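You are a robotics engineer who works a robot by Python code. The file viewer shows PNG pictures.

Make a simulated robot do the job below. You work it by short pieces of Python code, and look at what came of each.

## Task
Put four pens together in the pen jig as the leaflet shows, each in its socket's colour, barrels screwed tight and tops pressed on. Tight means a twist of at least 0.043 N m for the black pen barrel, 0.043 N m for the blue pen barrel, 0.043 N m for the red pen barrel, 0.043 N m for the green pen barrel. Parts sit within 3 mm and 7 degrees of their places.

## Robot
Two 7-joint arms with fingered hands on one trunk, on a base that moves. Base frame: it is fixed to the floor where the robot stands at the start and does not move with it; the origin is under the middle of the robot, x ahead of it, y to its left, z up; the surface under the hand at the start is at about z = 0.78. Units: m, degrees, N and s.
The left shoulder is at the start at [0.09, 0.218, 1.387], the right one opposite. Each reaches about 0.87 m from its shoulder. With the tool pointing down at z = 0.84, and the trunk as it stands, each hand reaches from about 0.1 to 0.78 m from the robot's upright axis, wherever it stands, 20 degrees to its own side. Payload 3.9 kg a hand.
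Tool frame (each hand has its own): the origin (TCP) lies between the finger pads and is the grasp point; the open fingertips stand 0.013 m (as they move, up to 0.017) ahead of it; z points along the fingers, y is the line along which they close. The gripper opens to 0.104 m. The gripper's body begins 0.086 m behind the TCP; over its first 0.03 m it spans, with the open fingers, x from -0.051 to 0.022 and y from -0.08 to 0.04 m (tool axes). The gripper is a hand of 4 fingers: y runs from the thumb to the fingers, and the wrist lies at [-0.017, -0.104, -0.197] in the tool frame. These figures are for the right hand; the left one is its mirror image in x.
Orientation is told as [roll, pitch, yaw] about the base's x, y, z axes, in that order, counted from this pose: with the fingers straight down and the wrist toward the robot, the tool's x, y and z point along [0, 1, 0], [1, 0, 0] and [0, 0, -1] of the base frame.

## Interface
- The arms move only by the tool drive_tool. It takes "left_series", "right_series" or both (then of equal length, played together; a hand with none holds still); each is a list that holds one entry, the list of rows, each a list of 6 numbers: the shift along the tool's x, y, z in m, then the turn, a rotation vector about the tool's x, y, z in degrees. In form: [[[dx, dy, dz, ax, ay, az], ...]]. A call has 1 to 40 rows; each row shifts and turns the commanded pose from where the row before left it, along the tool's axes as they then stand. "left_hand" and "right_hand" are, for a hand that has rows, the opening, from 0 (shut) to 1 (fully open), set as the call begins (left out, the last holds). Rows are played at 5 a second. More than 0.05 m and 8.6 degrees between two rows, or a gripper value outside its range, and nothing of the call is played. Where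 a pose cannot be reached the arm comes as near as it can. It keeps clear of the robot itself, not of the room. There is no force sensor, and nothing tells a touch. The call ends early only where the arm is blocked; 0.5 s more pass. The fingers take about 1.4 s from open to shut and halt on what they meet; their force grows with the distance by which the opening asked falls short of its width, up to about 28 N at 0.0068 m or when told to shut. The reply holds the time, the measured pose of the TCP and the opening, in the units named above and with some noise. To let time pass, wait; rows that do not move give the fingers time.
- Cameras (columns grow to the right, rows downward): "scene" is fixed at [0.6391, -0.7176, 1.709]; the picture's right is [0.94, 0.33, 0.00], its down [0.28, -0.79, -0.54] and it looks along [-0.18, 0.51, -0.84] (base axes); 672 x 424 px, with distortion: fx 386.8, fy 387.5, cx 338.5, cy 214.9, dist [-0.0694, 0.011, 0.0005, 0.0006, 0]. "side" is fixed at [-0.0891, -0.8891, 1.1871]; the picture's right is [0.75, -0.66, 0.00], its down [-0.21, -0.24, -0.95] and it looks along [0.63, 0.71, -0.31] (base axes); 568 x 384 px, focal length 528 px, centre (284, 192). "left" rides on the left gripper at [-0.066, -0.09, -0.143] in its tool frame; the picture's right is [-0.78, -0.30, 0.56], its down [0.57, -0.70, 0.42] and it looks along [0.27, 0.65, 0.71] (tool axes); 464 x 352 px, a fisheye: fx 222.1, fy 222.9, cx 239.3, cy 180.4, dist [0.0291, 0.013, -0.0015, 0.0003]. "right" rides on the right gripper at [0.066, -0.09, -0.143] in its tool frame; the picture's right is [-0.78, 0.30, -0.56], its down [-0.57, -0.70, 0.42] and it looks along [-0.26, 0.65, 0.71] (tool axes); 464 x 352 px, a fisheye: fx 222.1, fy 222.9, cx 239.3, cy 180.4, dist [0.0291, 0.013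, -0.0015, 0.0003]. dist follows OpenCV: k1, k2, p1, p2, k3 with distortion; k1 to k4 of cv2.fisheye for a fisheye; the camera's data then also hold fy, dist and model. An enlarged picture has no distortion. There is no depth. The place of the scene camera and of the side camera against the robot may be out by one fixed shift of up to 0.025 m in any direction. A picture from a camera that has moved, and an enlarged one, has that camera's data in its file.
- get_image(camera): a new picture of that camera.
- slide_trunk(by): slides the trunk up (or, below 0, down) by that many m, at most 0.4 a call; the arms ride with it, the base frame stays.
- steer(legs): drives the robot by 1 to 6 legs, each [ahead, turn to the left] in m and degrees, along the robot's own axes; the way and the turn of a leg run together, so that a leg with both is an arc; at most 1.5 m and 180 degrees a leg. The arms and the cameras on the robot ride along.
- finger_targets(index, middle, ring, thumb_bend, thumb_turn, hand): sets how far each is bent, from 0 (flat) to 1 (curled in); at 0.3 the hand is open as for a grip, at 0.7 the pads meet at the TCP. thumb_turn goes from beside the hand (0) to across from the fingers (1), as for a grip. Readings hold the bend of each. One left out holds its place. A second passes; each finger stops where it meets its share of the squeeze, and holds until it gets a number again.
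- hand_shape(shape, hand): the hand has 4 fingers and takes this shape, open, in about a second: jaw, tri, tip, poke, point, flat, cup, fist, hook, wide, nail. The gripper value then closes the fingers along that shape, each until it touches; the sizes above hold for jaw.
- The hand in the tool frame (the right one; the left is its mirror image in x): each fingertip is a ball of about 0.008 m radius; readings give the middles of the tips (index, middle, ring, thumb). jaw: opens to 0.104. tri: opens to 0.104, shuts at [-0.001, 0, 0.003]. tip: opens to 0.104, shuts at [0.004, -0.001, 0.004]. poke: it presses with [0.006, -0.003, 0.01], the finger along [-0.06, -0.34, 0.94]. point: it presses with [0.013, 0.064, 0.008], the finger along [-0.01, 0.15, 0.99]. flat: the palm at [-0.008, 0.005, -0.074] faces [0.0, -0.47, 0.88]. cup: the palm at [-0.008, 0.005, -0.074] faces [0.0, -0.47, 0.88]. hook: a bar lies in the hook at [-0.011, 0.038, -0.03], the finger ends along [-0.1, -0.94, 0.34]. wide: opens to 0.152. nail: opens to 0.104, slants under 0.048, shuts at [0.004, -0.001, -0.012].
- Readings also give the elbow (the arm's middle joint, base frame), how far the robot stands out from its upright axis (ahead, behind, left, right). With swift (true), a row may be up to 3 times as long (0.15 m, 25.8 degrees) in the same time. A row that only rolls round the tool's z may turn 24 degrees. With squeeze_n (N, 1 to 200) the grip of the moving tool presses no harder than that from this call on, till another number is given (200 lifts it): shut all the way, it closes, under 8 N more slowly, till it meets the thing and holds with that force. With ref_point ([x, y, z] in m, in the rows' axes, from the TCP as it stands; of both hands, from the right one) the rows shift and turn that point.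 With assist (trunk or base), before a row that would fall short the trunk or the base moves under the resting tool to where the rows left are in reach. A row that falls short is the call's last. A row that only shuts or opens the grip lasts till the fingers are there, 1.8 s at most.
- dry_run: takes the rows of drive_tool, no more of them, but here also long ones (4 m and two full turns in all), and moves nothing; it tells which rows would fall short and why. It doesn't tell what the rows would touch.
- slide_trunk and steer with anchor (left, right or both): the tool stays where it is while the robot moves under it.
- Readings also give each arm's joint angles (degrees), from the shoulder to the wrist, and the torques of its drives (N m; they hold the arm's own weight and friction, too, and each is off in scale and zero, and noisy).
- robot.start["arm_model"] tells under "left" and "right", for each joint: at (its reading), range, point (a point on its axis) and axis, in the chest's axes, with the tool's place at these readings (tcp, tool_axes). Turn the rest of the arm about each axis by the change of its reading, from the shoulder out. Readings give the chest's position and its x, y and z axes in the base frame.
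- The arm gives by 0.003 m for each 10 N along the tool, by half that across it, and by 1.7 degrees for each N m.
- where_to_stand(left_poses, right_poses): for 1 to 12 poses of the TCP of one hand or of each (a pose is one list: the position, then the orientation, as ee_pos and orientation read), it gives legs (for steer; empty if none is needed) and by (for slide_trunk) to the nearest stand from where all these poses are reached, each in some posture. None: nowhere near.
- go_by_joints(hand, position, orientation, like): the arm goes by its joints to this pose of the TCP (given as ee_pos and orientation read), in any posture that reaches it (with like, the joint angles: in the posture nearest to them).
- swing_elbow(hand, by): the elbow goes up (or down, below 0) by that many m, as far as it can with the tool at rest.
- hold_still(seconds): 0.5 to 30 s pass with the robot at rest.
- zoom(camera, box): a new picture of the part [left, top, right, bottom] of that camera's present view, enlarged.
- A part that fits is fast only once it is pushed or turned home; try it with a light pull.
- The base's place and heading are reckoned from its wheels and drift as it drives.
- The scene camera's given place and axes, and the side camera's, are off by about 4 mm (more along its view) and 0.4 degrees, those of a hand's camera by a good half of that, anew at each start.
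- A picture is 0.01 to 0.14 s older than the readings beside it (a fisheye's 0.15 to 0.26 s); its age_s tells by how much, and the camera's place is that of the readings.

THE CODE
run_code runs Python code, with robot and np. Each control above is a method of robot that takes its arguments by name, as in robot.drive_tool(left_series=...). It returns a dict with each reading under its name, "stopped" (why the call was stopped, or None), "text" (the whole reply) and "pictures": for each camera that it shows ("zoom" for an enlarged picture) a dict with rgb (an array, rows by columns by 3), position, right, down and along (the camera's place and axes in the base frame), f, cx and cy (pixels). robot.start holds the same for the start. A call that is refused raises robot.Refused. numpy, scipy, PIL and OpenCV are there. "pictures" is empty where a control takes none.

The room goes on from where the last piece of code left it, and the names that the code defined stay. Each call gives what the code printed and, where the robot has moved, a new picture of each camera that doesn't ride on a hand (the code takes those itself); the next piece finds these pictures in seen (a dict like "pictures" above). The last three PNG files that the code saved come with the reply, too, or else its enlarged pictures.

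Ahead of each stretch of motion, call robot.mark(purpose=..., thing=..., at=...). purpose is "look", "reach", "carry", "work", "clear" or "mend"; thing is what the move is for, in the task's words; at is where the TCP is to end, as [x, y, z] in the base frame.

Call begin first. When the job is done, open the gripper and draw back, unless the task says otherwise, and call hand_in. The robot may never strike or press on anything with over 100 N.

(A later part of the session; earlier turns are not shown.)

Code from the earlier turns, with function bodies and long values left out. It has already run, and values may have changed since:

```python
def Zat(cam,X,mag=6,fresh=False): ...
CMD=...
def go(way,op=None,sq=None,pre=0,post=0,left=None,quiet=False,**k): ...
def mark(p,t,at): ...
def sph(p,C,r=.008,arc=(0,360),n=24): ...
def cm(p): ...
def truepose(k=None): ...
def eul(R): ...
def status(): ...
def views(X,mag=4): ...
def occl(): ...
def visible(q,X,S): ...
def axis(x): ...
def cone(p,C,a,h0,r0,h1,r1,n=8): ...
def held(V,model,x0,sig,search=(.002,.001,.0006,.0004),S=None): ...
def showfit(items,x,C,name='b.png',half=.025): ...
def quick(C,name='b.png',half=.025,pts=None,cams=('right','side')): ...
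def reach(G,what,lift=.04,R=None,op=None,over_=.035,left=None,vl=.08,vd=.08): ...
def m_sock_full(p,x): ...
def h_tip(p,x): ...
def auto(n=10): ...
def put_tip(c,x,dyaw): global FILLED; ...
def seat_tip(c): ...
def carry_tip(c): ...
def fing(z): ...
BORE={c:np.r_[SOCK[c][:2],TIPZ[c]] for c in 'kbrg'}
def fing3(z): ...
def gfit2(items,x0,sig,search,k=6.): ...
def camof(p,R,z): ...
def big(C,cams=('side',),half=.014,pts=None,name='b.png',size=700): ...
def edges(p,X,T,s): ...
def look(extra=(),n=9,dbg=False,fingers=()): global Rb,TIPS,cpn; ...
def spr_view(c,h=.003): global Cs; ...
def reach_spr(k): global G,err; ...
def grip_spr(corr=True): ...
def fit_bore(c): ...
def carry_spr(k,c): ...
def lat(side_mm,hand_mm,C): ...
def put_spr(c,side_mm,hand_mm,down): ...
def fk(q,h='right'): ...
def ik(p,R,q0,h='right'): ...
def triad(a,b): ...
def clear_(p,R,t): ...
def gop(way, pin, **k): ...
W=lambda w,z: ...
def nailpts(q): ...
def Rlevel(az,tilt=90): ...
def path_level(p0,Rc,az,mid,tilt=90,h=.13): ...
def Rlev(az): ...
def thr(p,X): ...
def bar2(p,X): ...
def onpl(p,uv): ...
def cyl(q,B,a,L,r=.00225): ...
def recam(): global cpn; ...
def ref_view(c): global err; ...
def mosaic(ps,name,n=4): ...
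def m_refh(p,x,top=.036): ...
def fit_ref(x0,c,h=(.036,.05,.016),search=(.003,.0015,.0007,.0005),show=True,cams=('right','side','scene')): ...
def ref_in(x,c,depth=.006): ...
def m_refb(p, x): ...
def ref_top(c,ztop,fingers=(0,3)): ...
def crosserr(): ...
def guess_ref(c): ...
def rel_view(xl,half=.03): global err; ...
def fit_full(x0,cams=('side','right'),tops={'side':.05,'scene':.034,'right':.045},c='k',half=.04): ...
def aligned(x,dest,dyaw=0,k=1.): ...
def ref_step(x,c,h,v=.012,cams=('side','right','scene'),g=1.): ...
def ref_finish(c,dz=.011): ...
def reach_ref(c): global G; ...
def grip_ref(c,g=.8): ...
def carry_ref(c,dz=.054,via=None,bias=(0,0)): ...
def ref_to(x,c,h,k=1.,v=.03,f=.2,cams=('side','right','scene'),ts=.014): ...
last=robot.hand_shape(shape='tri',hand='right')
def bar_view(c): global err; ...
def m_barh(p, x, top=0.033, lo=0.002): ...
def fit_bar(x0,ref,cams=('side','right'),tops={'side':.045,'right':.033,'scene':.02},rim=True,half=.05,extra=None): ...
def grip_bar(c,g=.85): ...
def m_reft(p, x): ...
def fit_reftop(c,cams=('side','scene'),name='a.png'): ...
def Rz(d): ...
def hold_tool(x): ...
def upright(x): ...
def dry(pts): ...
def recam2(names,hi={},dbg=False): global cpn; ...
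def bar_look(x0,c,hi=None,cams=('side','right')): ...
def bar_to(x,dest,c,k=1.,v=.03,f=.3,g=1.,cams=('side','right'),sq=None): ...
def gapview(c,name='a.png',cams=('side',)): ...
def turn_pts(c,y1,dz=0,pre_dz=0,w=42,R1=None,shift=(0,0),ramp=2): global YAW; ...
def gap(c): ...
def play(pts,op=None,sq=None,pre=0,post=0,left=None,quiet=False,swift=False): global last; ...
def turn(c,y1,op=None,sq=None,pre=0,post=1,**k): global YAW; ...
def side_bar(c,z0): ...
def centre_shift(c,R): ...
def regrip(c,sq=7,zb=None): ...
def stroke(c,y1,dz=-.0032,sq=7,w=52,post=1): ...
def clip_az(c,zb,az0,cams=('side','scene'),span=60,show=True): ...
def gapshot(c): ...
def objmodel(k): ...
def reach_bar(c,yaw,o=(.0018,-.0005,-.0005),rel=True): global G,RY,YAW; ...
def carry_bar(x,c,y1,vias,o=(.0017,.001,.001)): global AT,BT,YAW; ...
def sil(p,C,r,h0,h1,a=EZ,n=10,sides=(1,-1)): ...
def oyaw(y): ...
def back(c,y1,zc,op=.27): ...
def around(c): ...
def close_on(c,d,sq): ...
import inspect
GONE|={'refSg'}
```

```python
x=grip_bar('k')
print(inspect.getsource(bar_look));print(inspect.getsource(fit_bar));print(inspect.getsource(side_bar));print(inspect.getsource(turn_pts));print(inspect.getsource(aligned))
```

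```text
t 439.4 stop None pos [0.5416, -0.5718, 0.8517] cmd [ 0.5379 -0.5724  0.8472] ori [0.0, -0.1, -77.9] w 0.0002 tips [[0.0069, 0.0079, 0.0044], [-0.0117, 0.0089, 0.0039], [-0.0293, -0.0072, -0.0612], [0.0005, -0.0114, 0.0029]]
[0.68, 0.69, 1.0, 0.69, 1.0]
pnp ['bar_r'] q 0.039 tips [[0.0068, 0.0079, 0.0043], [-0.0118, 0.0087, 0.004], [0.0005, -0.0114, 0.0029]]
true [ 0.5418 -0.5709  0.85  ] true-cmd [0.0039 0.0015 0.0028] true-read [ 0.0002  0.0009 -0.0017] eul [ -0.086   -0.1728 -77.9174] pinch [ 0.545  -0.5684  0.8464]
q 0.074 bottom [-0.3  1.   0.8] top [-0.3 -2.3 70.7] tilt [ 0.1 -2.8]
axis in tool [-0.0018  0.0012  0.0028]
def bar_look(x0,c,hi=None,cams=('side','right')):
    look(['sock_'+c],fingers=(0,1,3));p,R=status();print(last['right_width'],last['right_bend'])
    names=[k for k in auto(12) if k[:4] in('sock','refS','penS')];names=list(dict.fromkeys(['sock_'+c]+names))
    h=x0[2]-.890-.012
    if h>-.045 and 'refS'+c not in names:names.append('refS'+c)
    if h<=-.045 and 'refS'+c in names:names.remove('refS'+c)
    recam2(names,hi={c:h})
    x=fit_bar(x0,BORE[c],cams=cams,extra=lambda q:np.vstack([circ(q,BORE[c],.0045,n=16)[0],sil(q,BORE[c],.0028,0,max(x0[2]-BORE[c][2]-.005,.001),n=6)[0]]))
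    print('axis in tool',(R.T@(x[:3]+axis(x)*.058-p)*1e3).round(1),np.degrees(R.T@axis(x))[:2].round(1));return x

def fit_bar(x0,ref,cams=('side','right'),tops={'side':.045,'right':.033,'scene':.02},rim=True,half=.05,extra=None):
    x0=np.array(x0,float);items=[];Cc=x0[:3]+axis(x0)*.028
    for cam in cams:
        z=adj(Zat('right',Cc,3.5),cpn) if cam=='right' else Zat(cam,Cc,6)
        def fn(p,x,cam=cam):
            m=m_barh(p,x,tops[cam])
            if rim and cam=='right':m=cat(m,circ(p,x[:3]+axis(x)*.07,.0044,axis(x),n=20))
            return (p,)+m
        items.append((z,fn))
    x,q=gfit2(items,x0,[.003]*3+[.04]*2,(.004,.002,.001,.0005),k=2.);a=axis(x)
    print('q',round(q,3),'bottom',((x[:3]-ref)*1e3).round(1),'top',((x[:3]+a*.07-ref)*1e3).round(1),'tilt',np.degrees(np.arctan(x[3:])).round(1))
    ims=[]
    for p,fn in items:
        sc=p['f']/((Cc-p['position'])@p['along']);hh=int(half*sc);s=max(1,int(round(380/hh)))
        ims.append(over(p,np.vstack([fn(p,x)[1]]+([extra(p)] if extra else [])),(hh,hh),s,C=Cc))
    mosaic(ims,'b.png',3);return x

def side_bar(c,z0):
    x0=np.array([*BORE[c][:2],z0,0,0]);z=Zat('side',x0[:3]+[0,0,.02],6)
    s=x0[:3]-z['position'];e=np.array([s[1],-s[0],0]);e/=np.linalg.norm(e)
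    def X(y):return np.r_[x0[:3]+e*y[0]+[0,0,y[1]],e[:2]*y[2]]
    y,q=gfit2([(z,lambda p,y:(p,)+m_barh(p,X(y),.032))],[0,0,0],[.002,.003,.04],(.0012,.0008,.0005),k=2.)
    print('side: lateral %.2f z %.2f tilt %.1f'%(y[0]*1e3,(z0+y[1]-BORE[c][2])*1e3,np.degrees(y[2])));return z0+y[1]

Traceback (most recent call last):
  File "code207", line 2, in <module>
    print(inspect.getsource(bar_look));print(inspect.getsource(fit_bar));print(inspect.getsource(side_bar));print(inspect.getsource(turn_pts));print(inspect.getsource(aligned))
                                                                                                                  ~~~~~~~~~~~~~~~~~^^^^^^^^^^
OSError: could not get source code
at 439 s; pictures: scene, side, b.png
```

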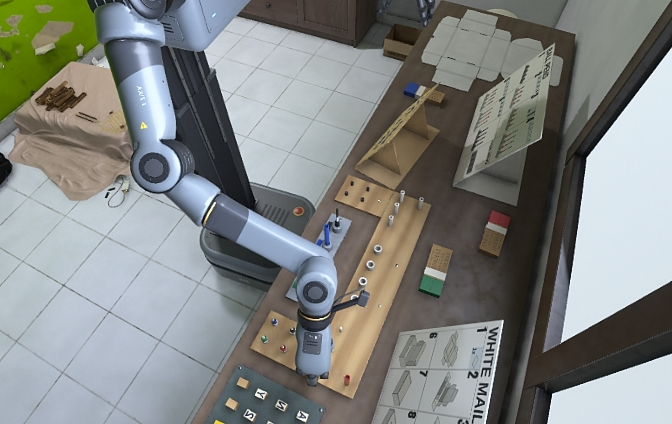

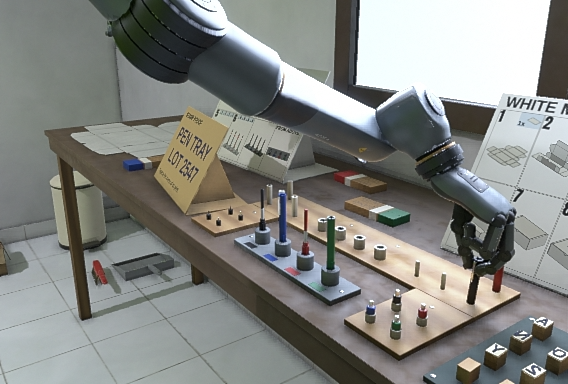

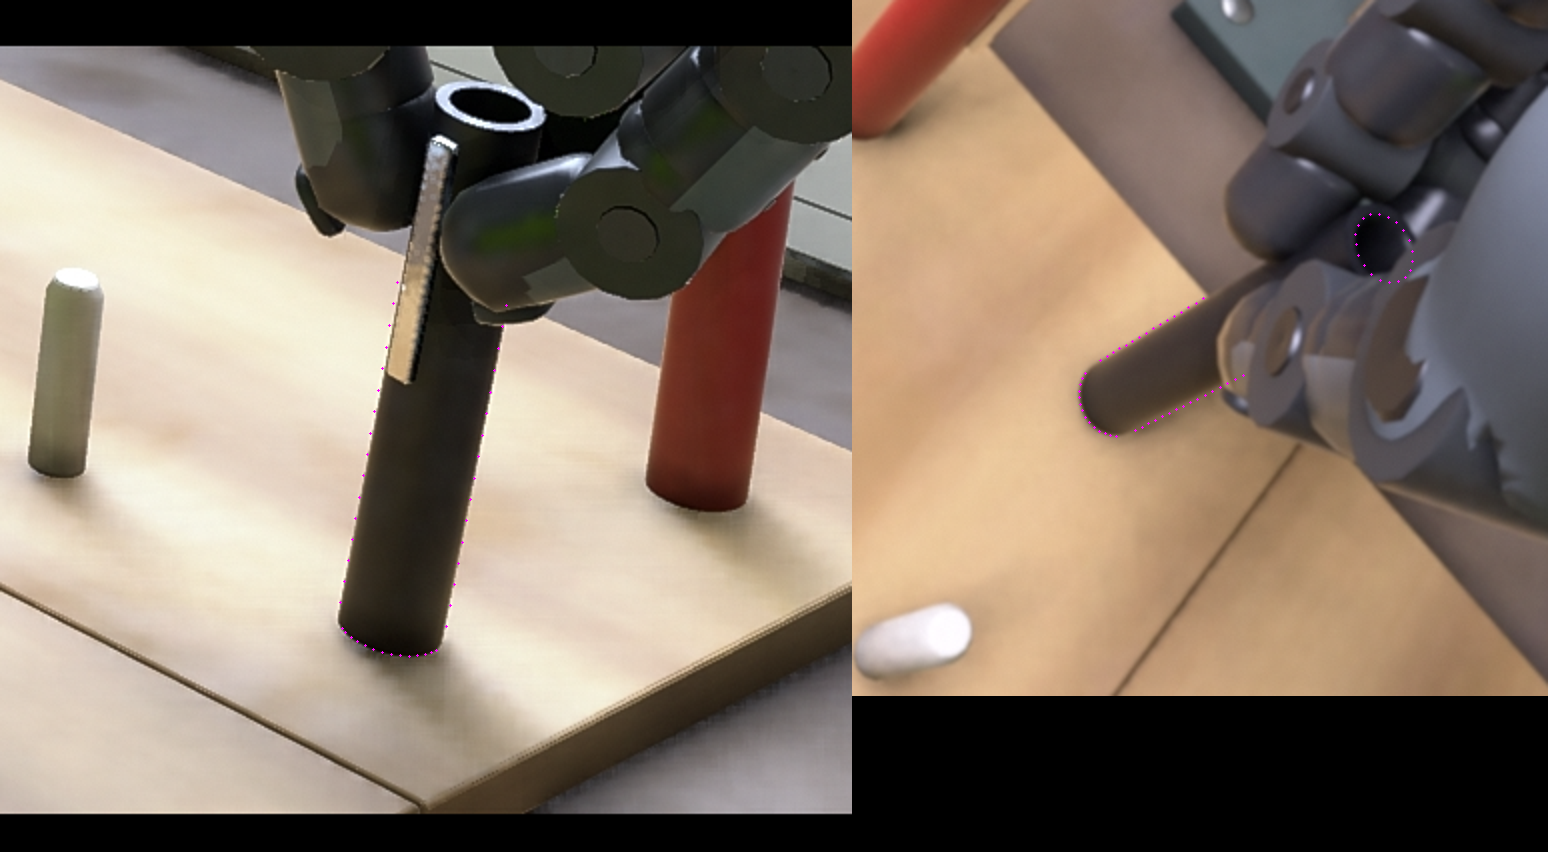

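```python
x=carry_bar(x,'k',220,[(0.535,-0.43,50),(0.495,-0.26,175)])
```

```text
29 every row is in reach
pnp ['sock_k', 'refSk', 'refSr', 'hold_r', 'hold_b', 'sock_b', 'hold_g', 'sock_r', 'spr2'] q 0.086 tips [[0.0068, 0.0053, 0.0051], [-0.0117, 0.0089, 0.0038], [-0.0007, -0.0106, 0.0028]]
true [ 0.4513 -0.2131  0.9585] true-cmd [0.001  0.0013 0.0032] true-read [ 0.0005 -0.0005 -0.0018] eul [  -0.2473   -0.1897 -139.6619] pinch [ 0.4553 -0.2137  0.9545]
0.0001 [0.7, 0.69, 1.0, 0.7, 1.0]
recam [-0.4 -1.2  0.2  3.9 -0.4  1. ] 0.075
q 0.112 bottom [-0.3  1.5 62.9] top [ -2.4  -0.6 132.8] tilt [-1.7 -1.8]
axis in tool [-2.3  2.5  2.2] [0.  2.6]
at 446 s; pictures: scene, side, b.png
```

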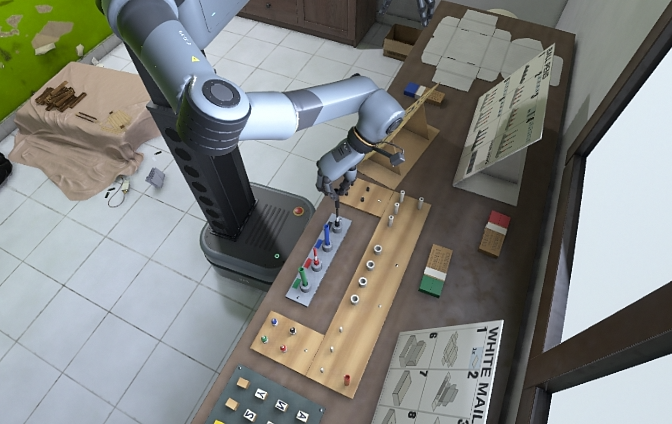

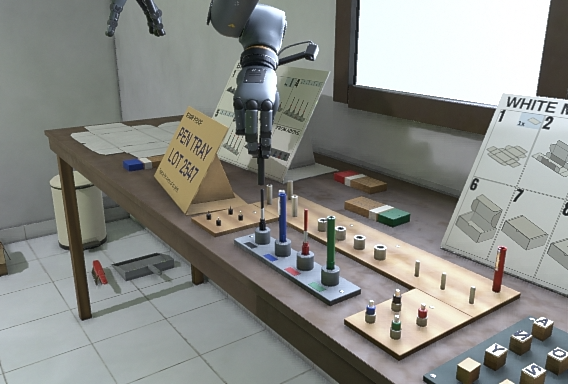

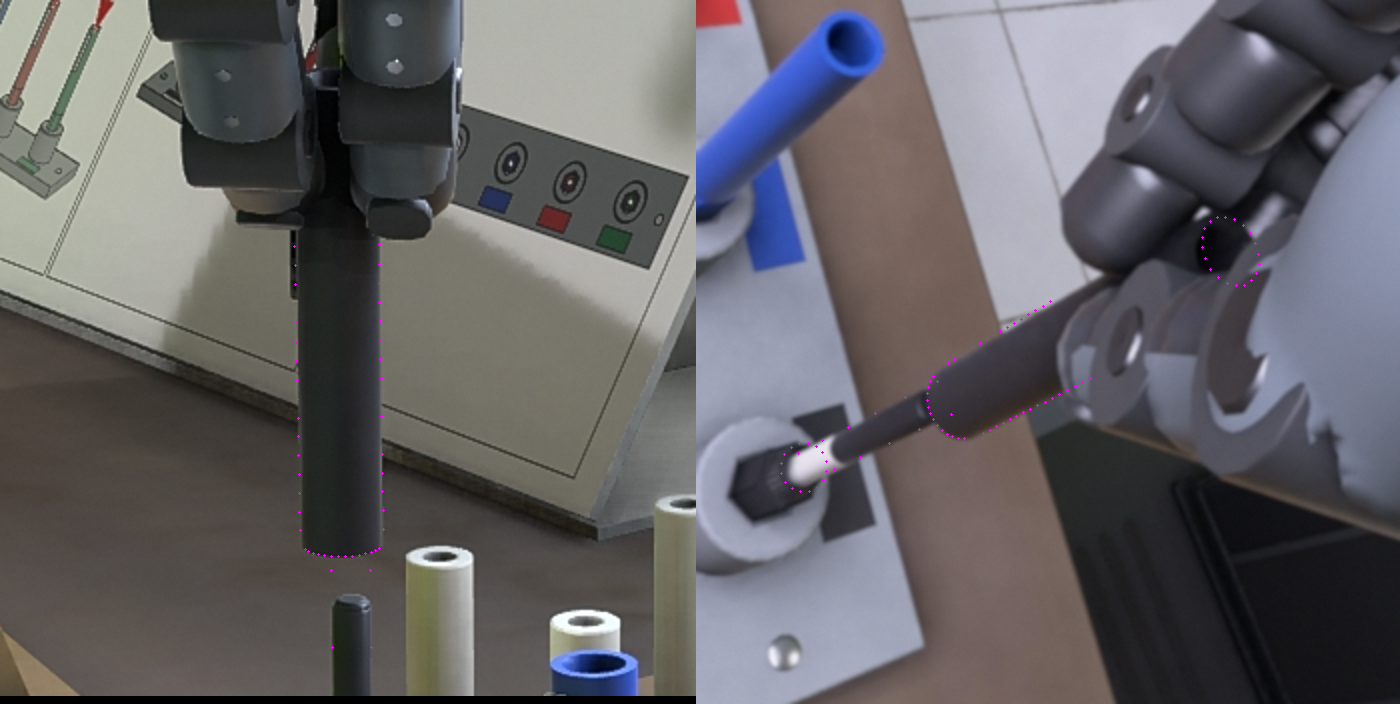

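```python
x=bar_to(x,BORE['k']+[0,0,.0575],'k',f=.5,v=.015,g=.85,cams=('side','right','scene'))
```

```text
pnp ['sock_k', 'refSk', 'refSr', 'hold_r', 'hold_b', 'sock_b', 'hold_g', 'sock_r', 'spr2'] q 0.086 tips [[0.0069, 0.0053, 0.005], [-0.0118, 0.0089, 0.0038], [0.0006, -0.0092, 0.0028]]
true [ 0.4528 -0.2119  0.9527] true-cmd [0.0005 0.0019 0.0028] true-read [ 0.0015  0.0006 -0.001 ] eul [   0.0095   -2.2483 -139.5548] pinch [ 0.4566 -0.2136  0.9488]
0.0001 [0.7, 0.69, 1.0, 0.7, 1.0]
recam [-0.  -1.3  0.1  4.6  0.9 -0.1] 0.07
q 0.082 bottom [-0.6  2.6 57.1] top [  0.1   1.1 127. ] tilt [ 0.5 -1.3]
scaled 0.8962264150943396
axis in tool [-2.3  1.8  2.2] [1.3 2.6]
at 447 s; pictures: scene, side, b.png
```

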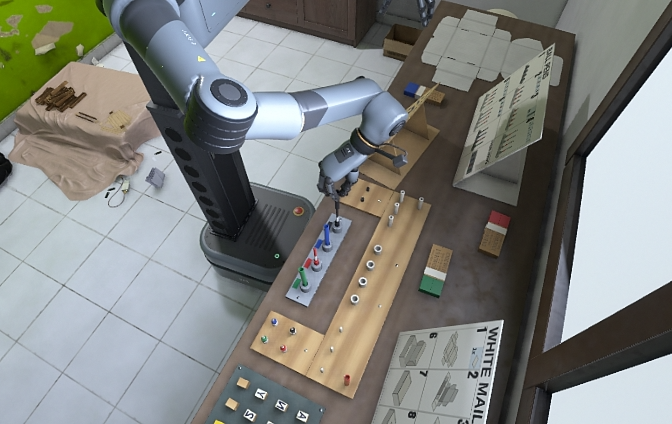

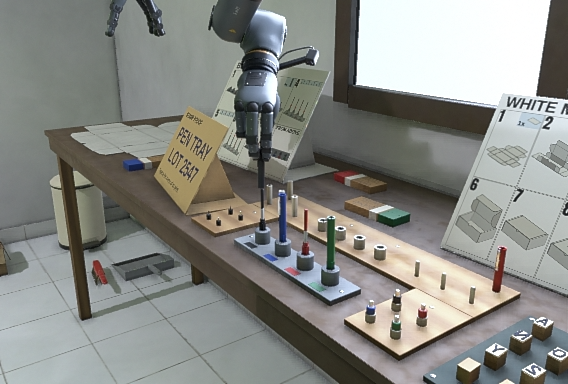

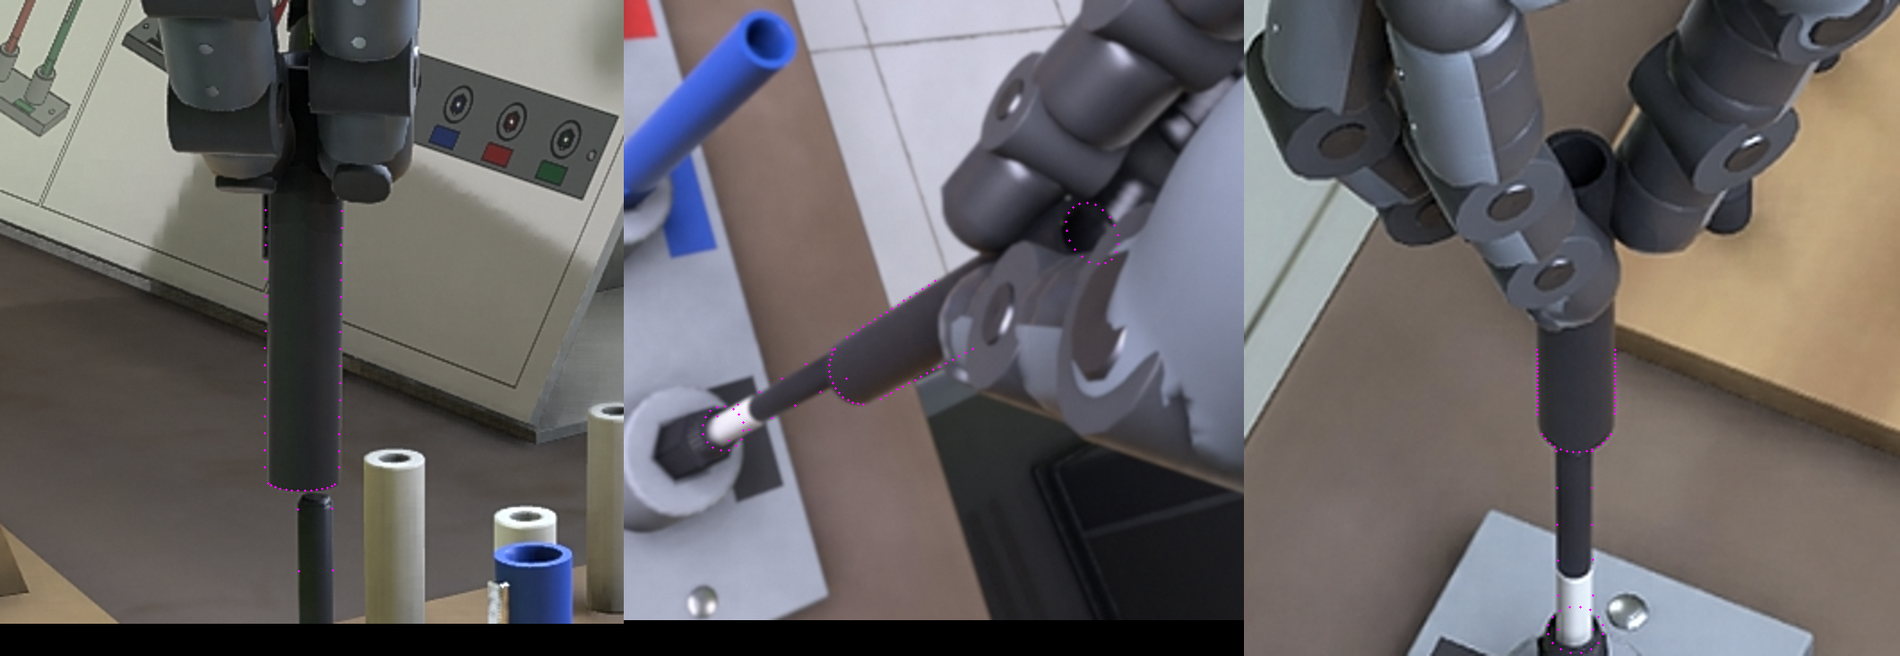

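```python
print(eul(CMD['right'][1]),last['right_orientation'])
x=bar_to(x,BORE['k']+[0,0,.050],'k',f=.03,v=.015,k=0,g=.9,cams=('side','right','scene'))
```

```text
[   0.2722   -2.412  -140.0057] [0.1, -2.2, -139.5]
pnp ['sock_k', 'hold_r', 'refSr', 'hold_b', 'sock_b', 'hold_g', 'sock_r', 'hold_k', 'spr2'] q 0.083 tips [[0.0069, 0.0053, 0.005], [-0.0117, 0.0089, 0.0038], [0.0006, -0.0093, 0.0027]]
true [ 0.4537 -0.2142  0.9462] true-cmd [0.0008 0.002  0.0034] true-read [ 0.001   0.0009 -0.0021] eul [  -0.0187   -2.2748 -139.6337] pinch [ 0.4575 -0.2159  0.9423]
0.0001 [0.7, 0.69, 1.0, 0.7, 1.0]
recam [ 0.1 -1.6 -0.1  5.7  1.6  1. ] 0.068
q 0.119 bottom [ 0.1  0.4 50.5] top [  0.8  -1.7 120.5] tilt [ 0.6 -1.7]
scaled 0.903041825095057
axis in tool [-2.1  2.2  2.3] [1.7 2.9]
at 448 s; pictures: scene, side, b.png
```

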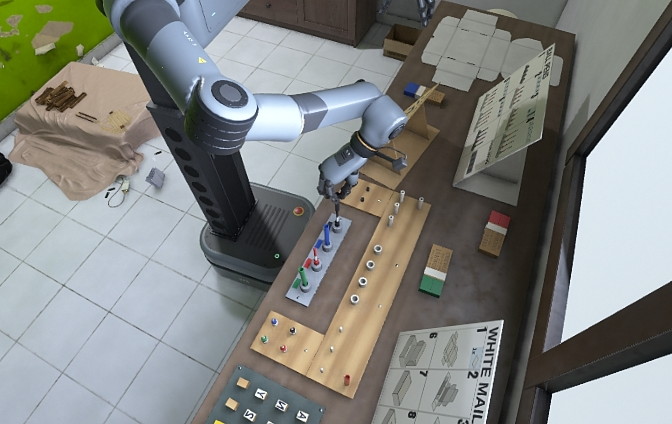

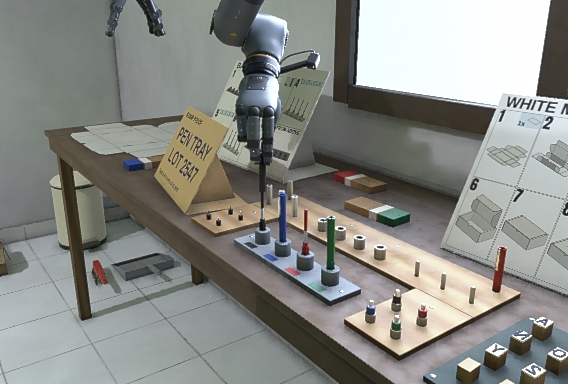

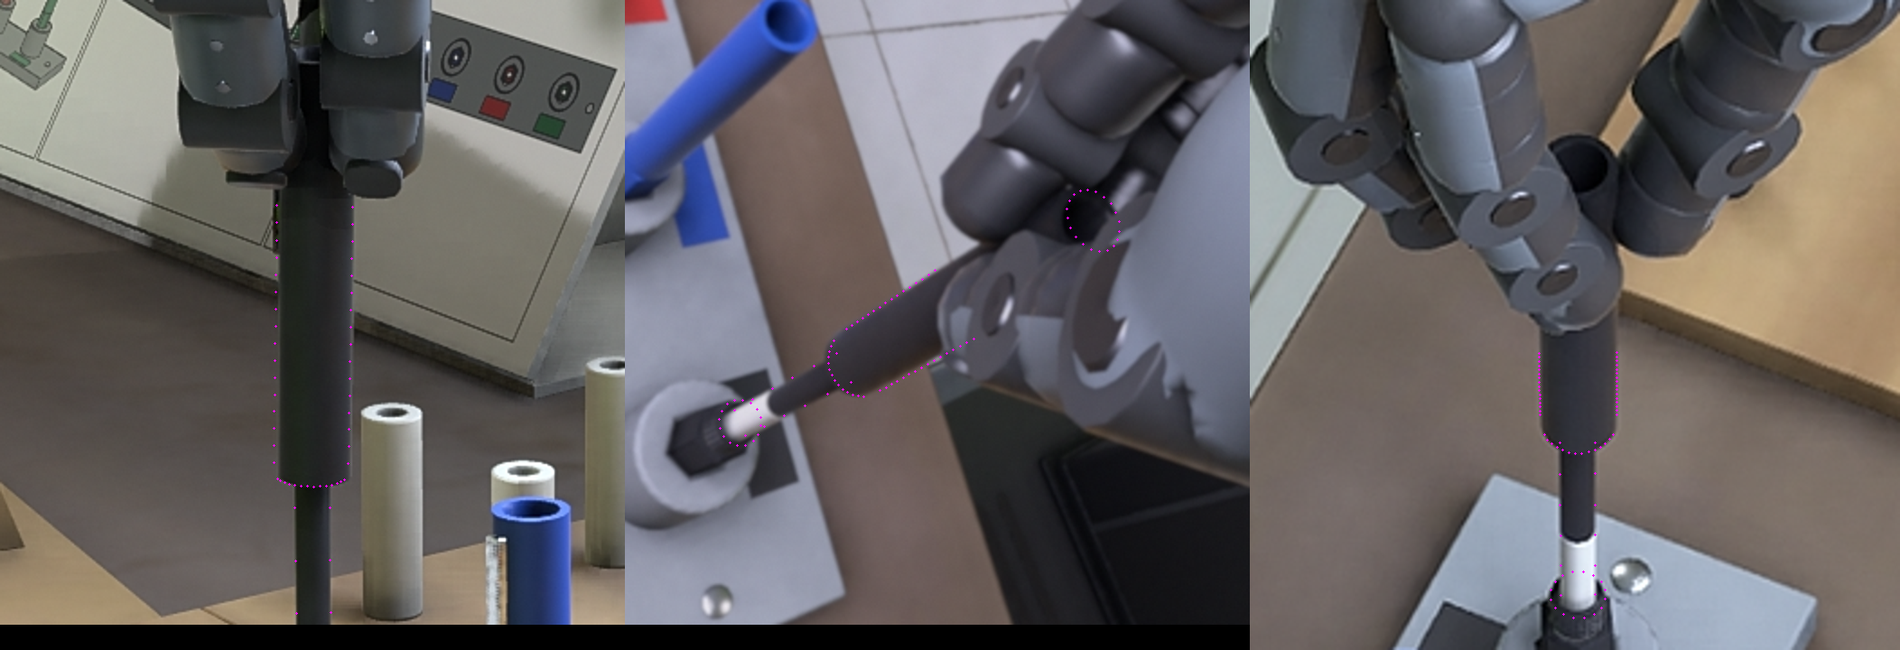

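```python
x=bar_to(x,BORE['k']+[0,0,.003],'k',f=.25,v=.04,k=.7,g=.8,cams=('side','right','scene'))
gapview('k',cams=('side','scene'))
```

```text
pnp ['sock_k', 'hold_r', 'refSr', 'hold_b', 'sock_b', 'hold_g', 'spr2', 'sock_r', 'hold_k'] q 0.066 tips [[0.0069, 0.0061, 0.0043], [-0.0117, 0.0089, 0.0038], [0.001, -0.0093, 0.0027]]
true [ 0.4541 -0.2143  0.8993] true-cmd [0.0017 0.0009 0.0039] true-read [ 0.0024 -0.0006 -0.0014] eul [   1.2179   -2.8879 -139.6943] pinch [ 0.4578 -0.2164  0.8958]
0.0001 [0.7, 0.69, 1.0, 0.7, 1.0]
recam [-0.4  0.4 -0.5  0.1  0.9  4.2] 0.049
q 0.115 bottom [ 0.8 -1.1  3.2] top [ 1.  -0.7 73.2] tilt [0.2 0.4]
scaled 0.9152215799614644
axis in tool [-2.7  1.8  2.6] [1.  2.5]
[(640, 640, 3), (594, 594, 3)]
at 451 s; pictures: scene, side, b.png, a.png
```

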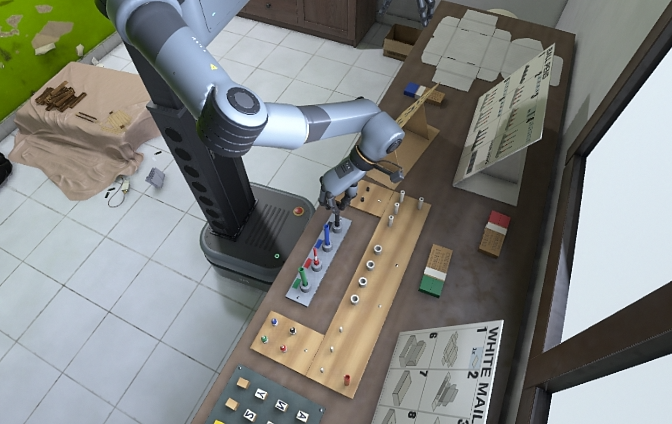

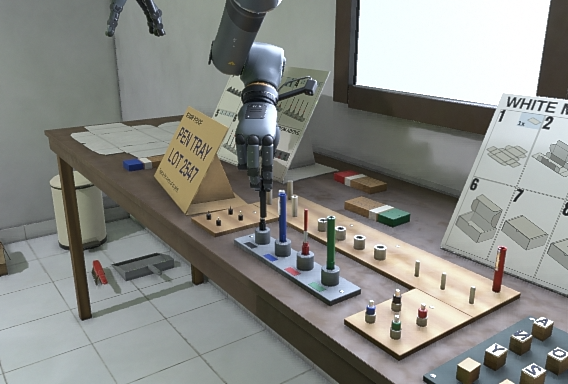

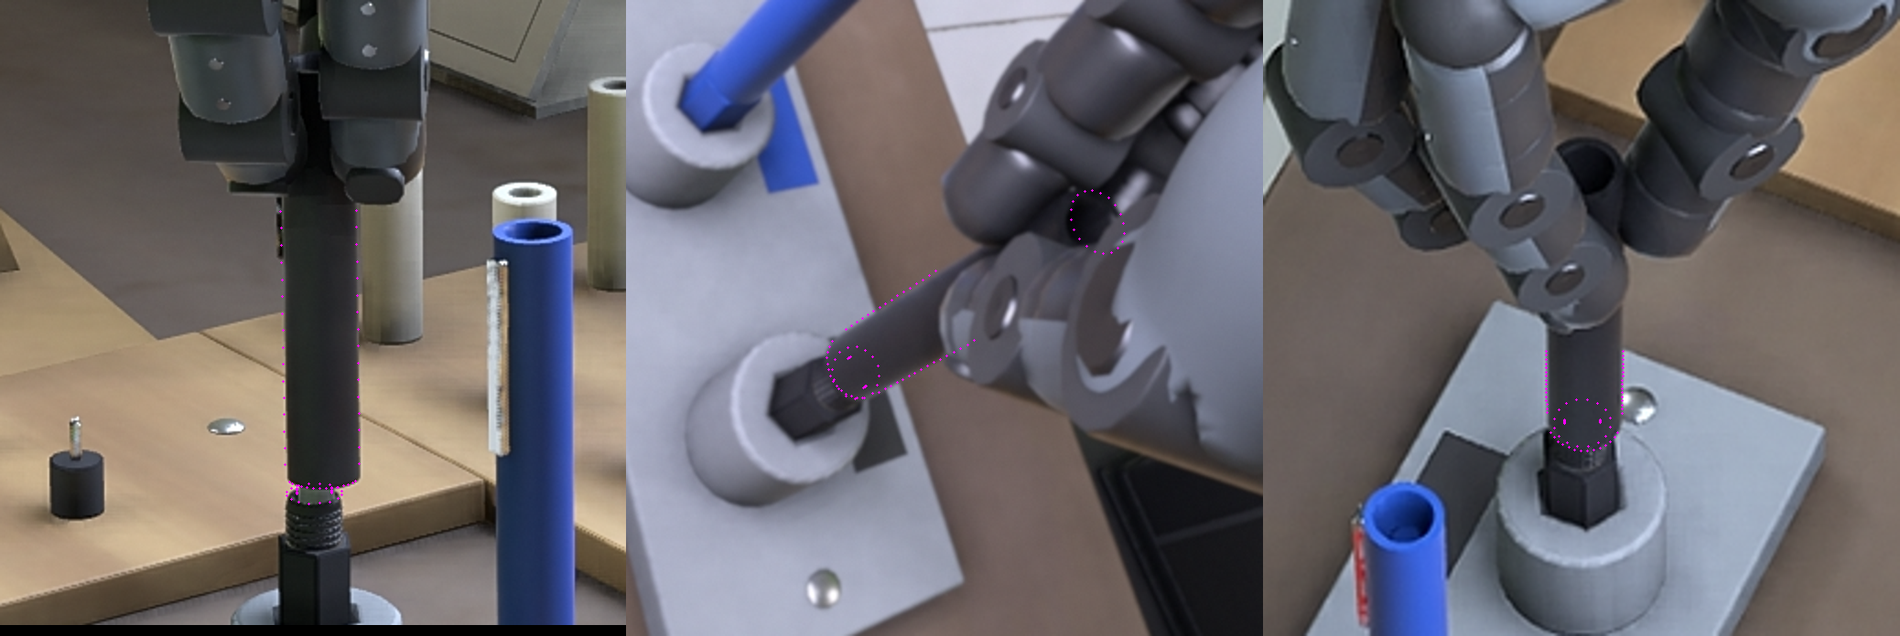

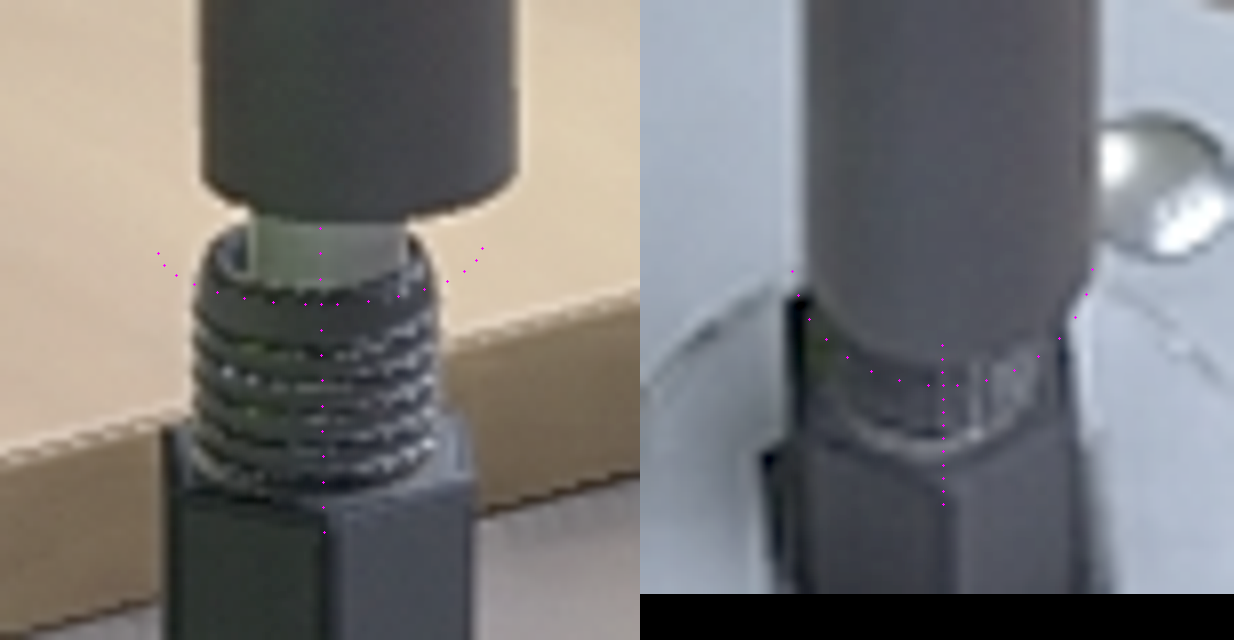

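```python
p0,Rc=CMD['right']
go([(p0+[-.00085,.0011,-.0012],Rc,.01)],post=2,quiet=True)
x=bar_look([*(BORE['k']+[0,0,.002]),0,0],'k',cams=('side','right','scene'))
gapview('k',cams=('side','scene'))
```

```text
pnp ['sock_k', 'hold_r', 'hold_b', 'refSr', 'sock_b', 'hold_g', 'spr2', 'sock_r', 'hold_k'] q 0.066 tips [[0.0069, 0.0061, 0.0044], [-0.0117, 0.0089, 0.0039], [0.001, -0.0094, 0.0027]]
true [ 0.453  -0.2131  0.8976] true-cmd [0.0014 0.001  0.0034] true-read [ 0.0005  0.0009 -0.0022] eul [   1.1878   -2.88   -139.7127] pinch [ 0.4567 -0.2152  0.8941]
0.0001 [0.7, 0.69, 1.0, 0.7, 1.0]
recam [-0.7  0.1 -0.5  1.  -0.2  3.9] 0.047
q 0.1 bottom [0.  0.1 1.3] top [-0.6  0.4 71.3] tilt [-0.5  0.3]
scaled 0.9152215799614644
axis in tool [-2.8  2.1  2.8] [0.7 3.1]
[(640, 640, 3), (594, 594, 3)]
at 452 s; pictures: scene, side, b.png, a.png
```

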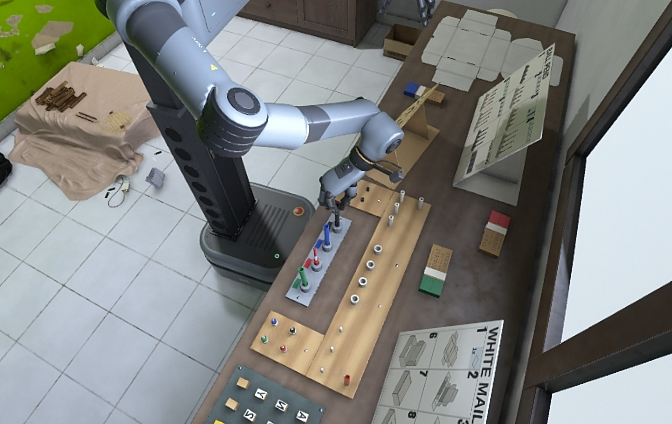

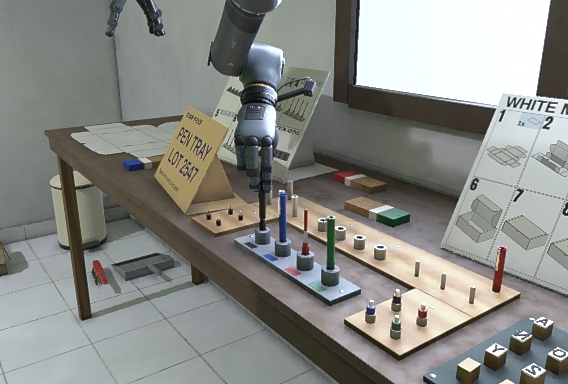

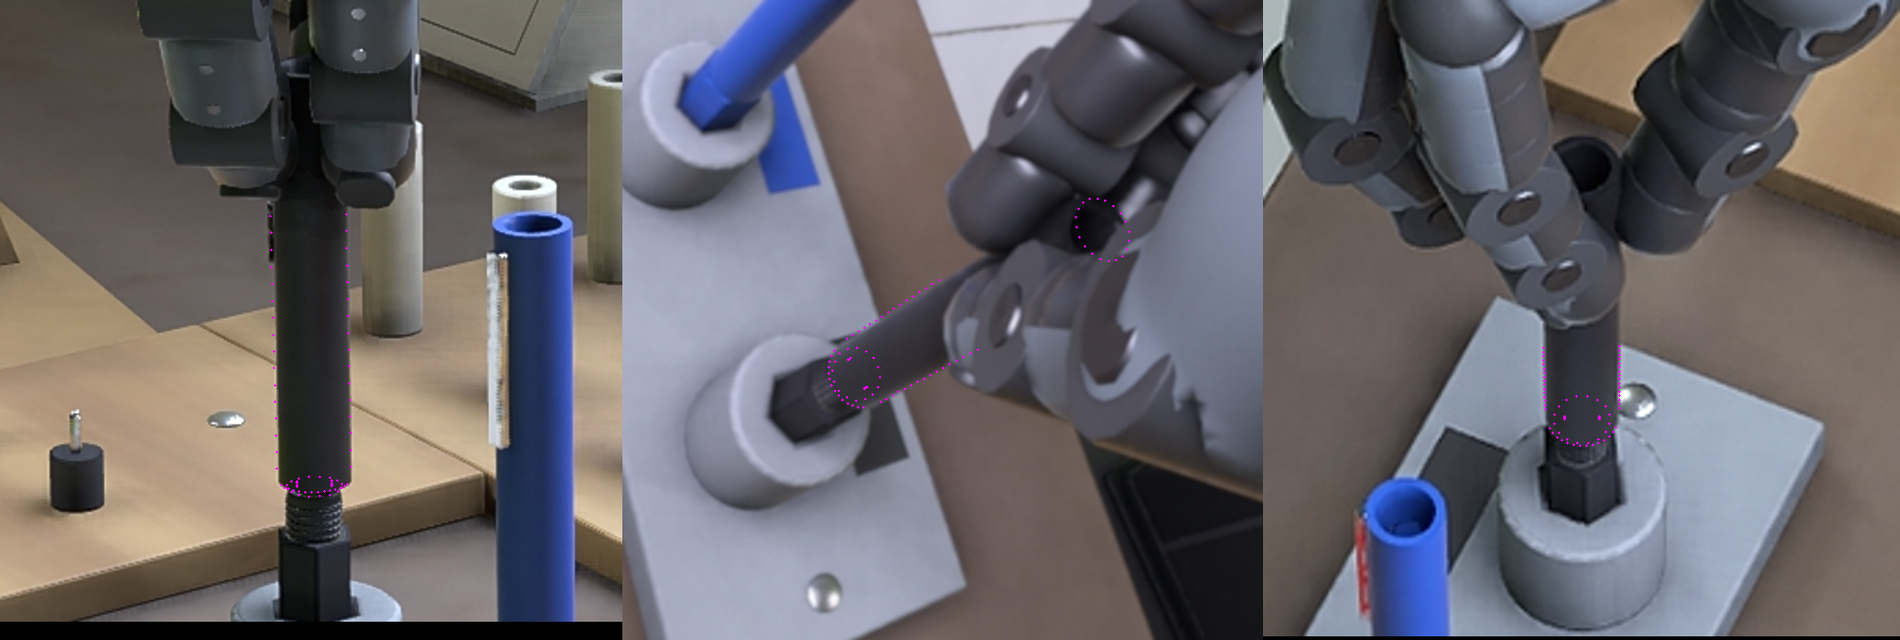

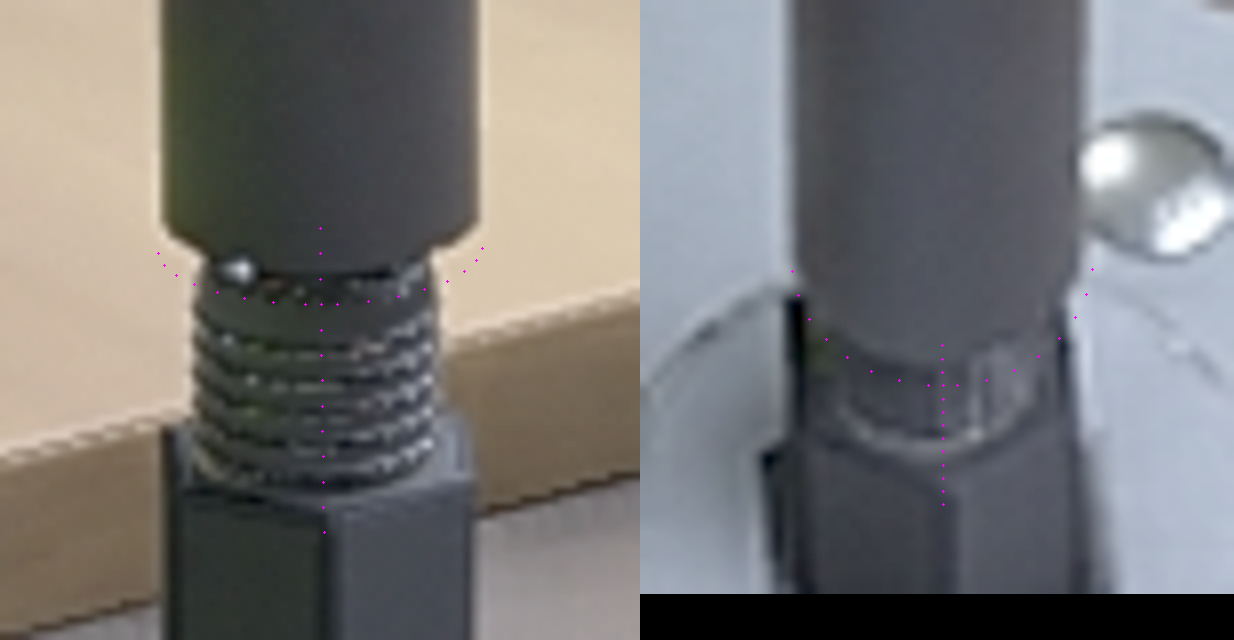

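```python
p0,Rc=CMD['right']
go([(p0+[0,0,-.0036],Rc,.012)],post=2,quiet=True)
x=bar_look([*(BORE['k']+[0,0,-.002]),0,0],'k',cams=('side','right','scene'))
gapview('k',cams=('side','scene'))
import dis
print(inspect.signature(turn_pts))
```

```text
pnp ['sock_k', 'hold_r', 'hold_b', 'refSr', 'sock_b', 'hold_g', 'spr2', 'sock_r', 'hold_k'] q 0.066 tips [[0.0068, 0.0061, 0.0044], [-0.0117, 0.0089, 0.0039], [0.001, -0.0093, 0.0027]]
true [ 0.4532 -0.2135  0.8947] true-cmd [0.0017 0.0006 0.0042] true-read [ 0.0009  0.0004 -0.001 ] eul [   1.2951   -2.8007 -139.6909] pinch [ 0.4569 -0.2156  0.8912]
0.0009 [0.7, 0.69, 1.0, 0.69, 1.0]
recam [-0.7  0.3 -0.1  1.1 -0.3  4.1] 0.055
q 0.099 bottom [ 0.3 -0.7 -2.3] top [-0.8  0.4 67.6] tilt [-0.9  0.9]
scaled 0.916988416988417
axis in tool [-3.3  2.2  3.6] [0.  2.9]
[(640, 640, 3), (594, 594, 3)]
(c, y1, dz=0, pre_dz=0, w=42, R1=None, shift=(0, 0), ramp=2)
at 453 s; pictures: scene, side, b.png, a.png
```

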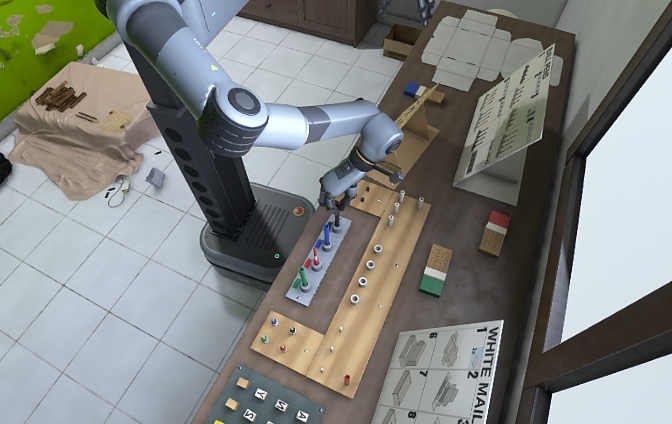

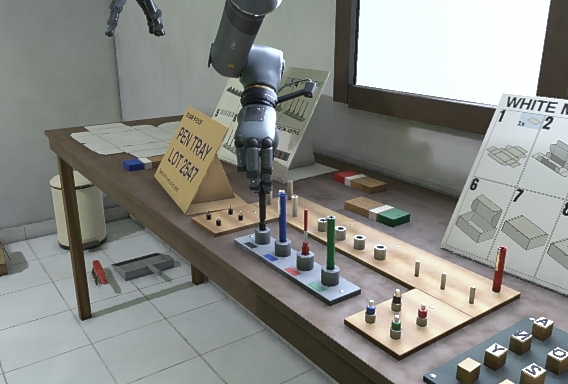

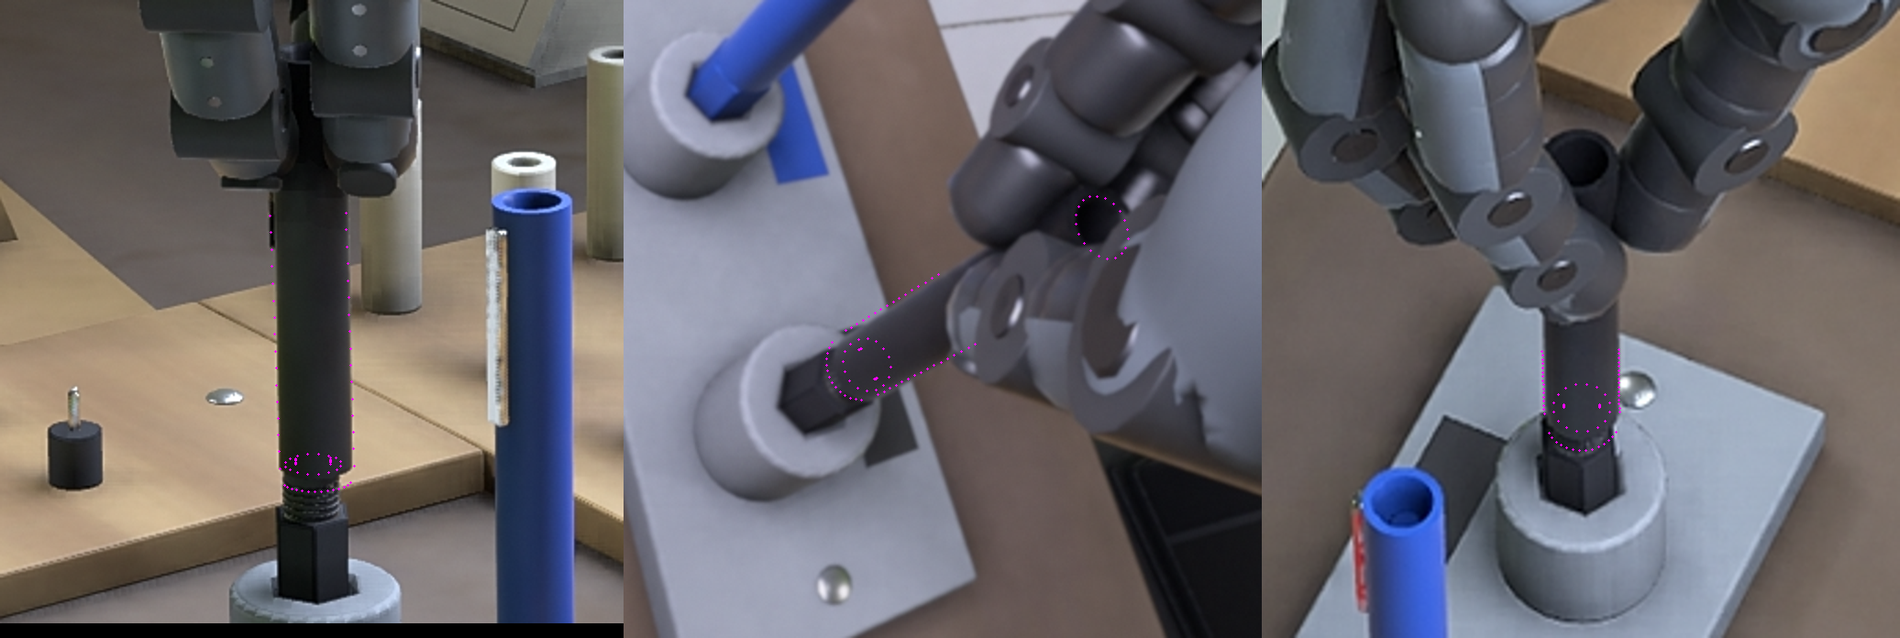

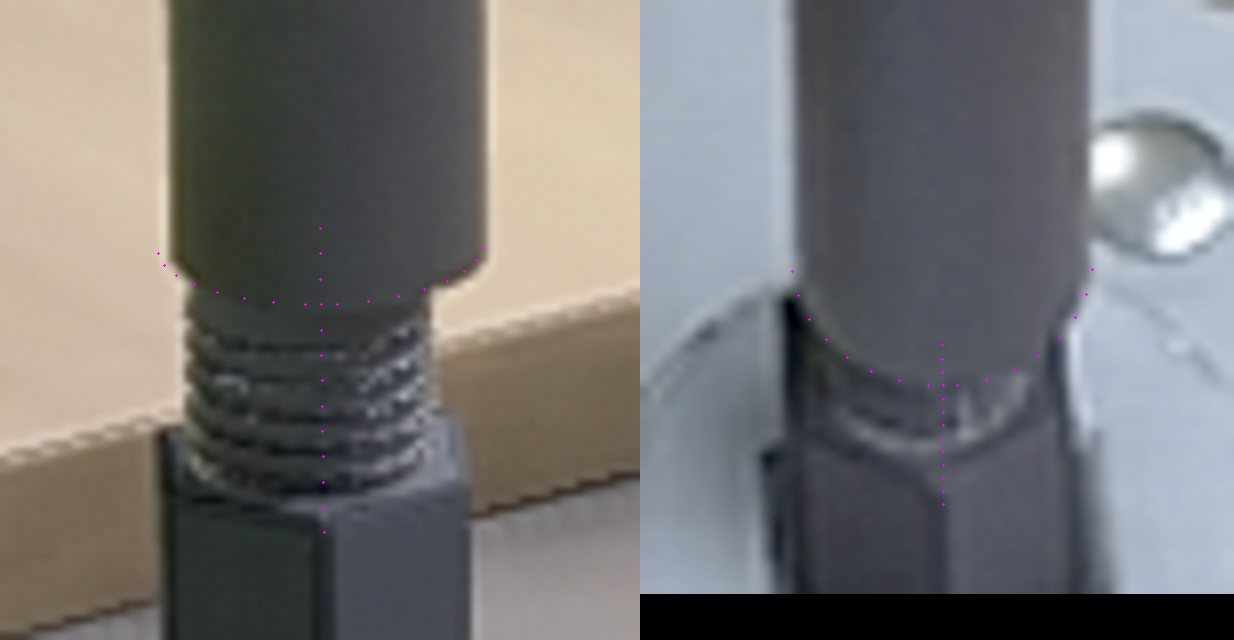

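```python
p0,Rc=CMD['right']
mark('mend','black barrel',p0)
go([(p0+[-.0004,.00035,.003],Rc,.012)],post=2,quiet=True)
look(['sock_k'],fingers=(0,1,3));status()
gapview('k',cams=('side','scene'))
```

```text
pnp ['sock_k', 'hold_r', 'hold_b', 'refSr', 'sock_b', 'hold_g', 'spr2', 'sock_r', 'hold_k'] q 0.066 tips [[0.0068, 0.0061, 0.0044], [-0.0117, 0.0089, 0.0039], [0.001, -0.0094, 0.0027]]
true [ 0.4521 -0.2135  0.8973] true-cmd [0.0009 0.0002 0.0038] true-read [ 0.0018  0.0003 -0.0018] eul [   1.2381   -2.8031 -139.6993] pinch [ 0.4558 -0.2156  0.8938]
[(640, 640, 3), (594, 594, 3)]
at 454 s; pictures: scene, side, a.png
```

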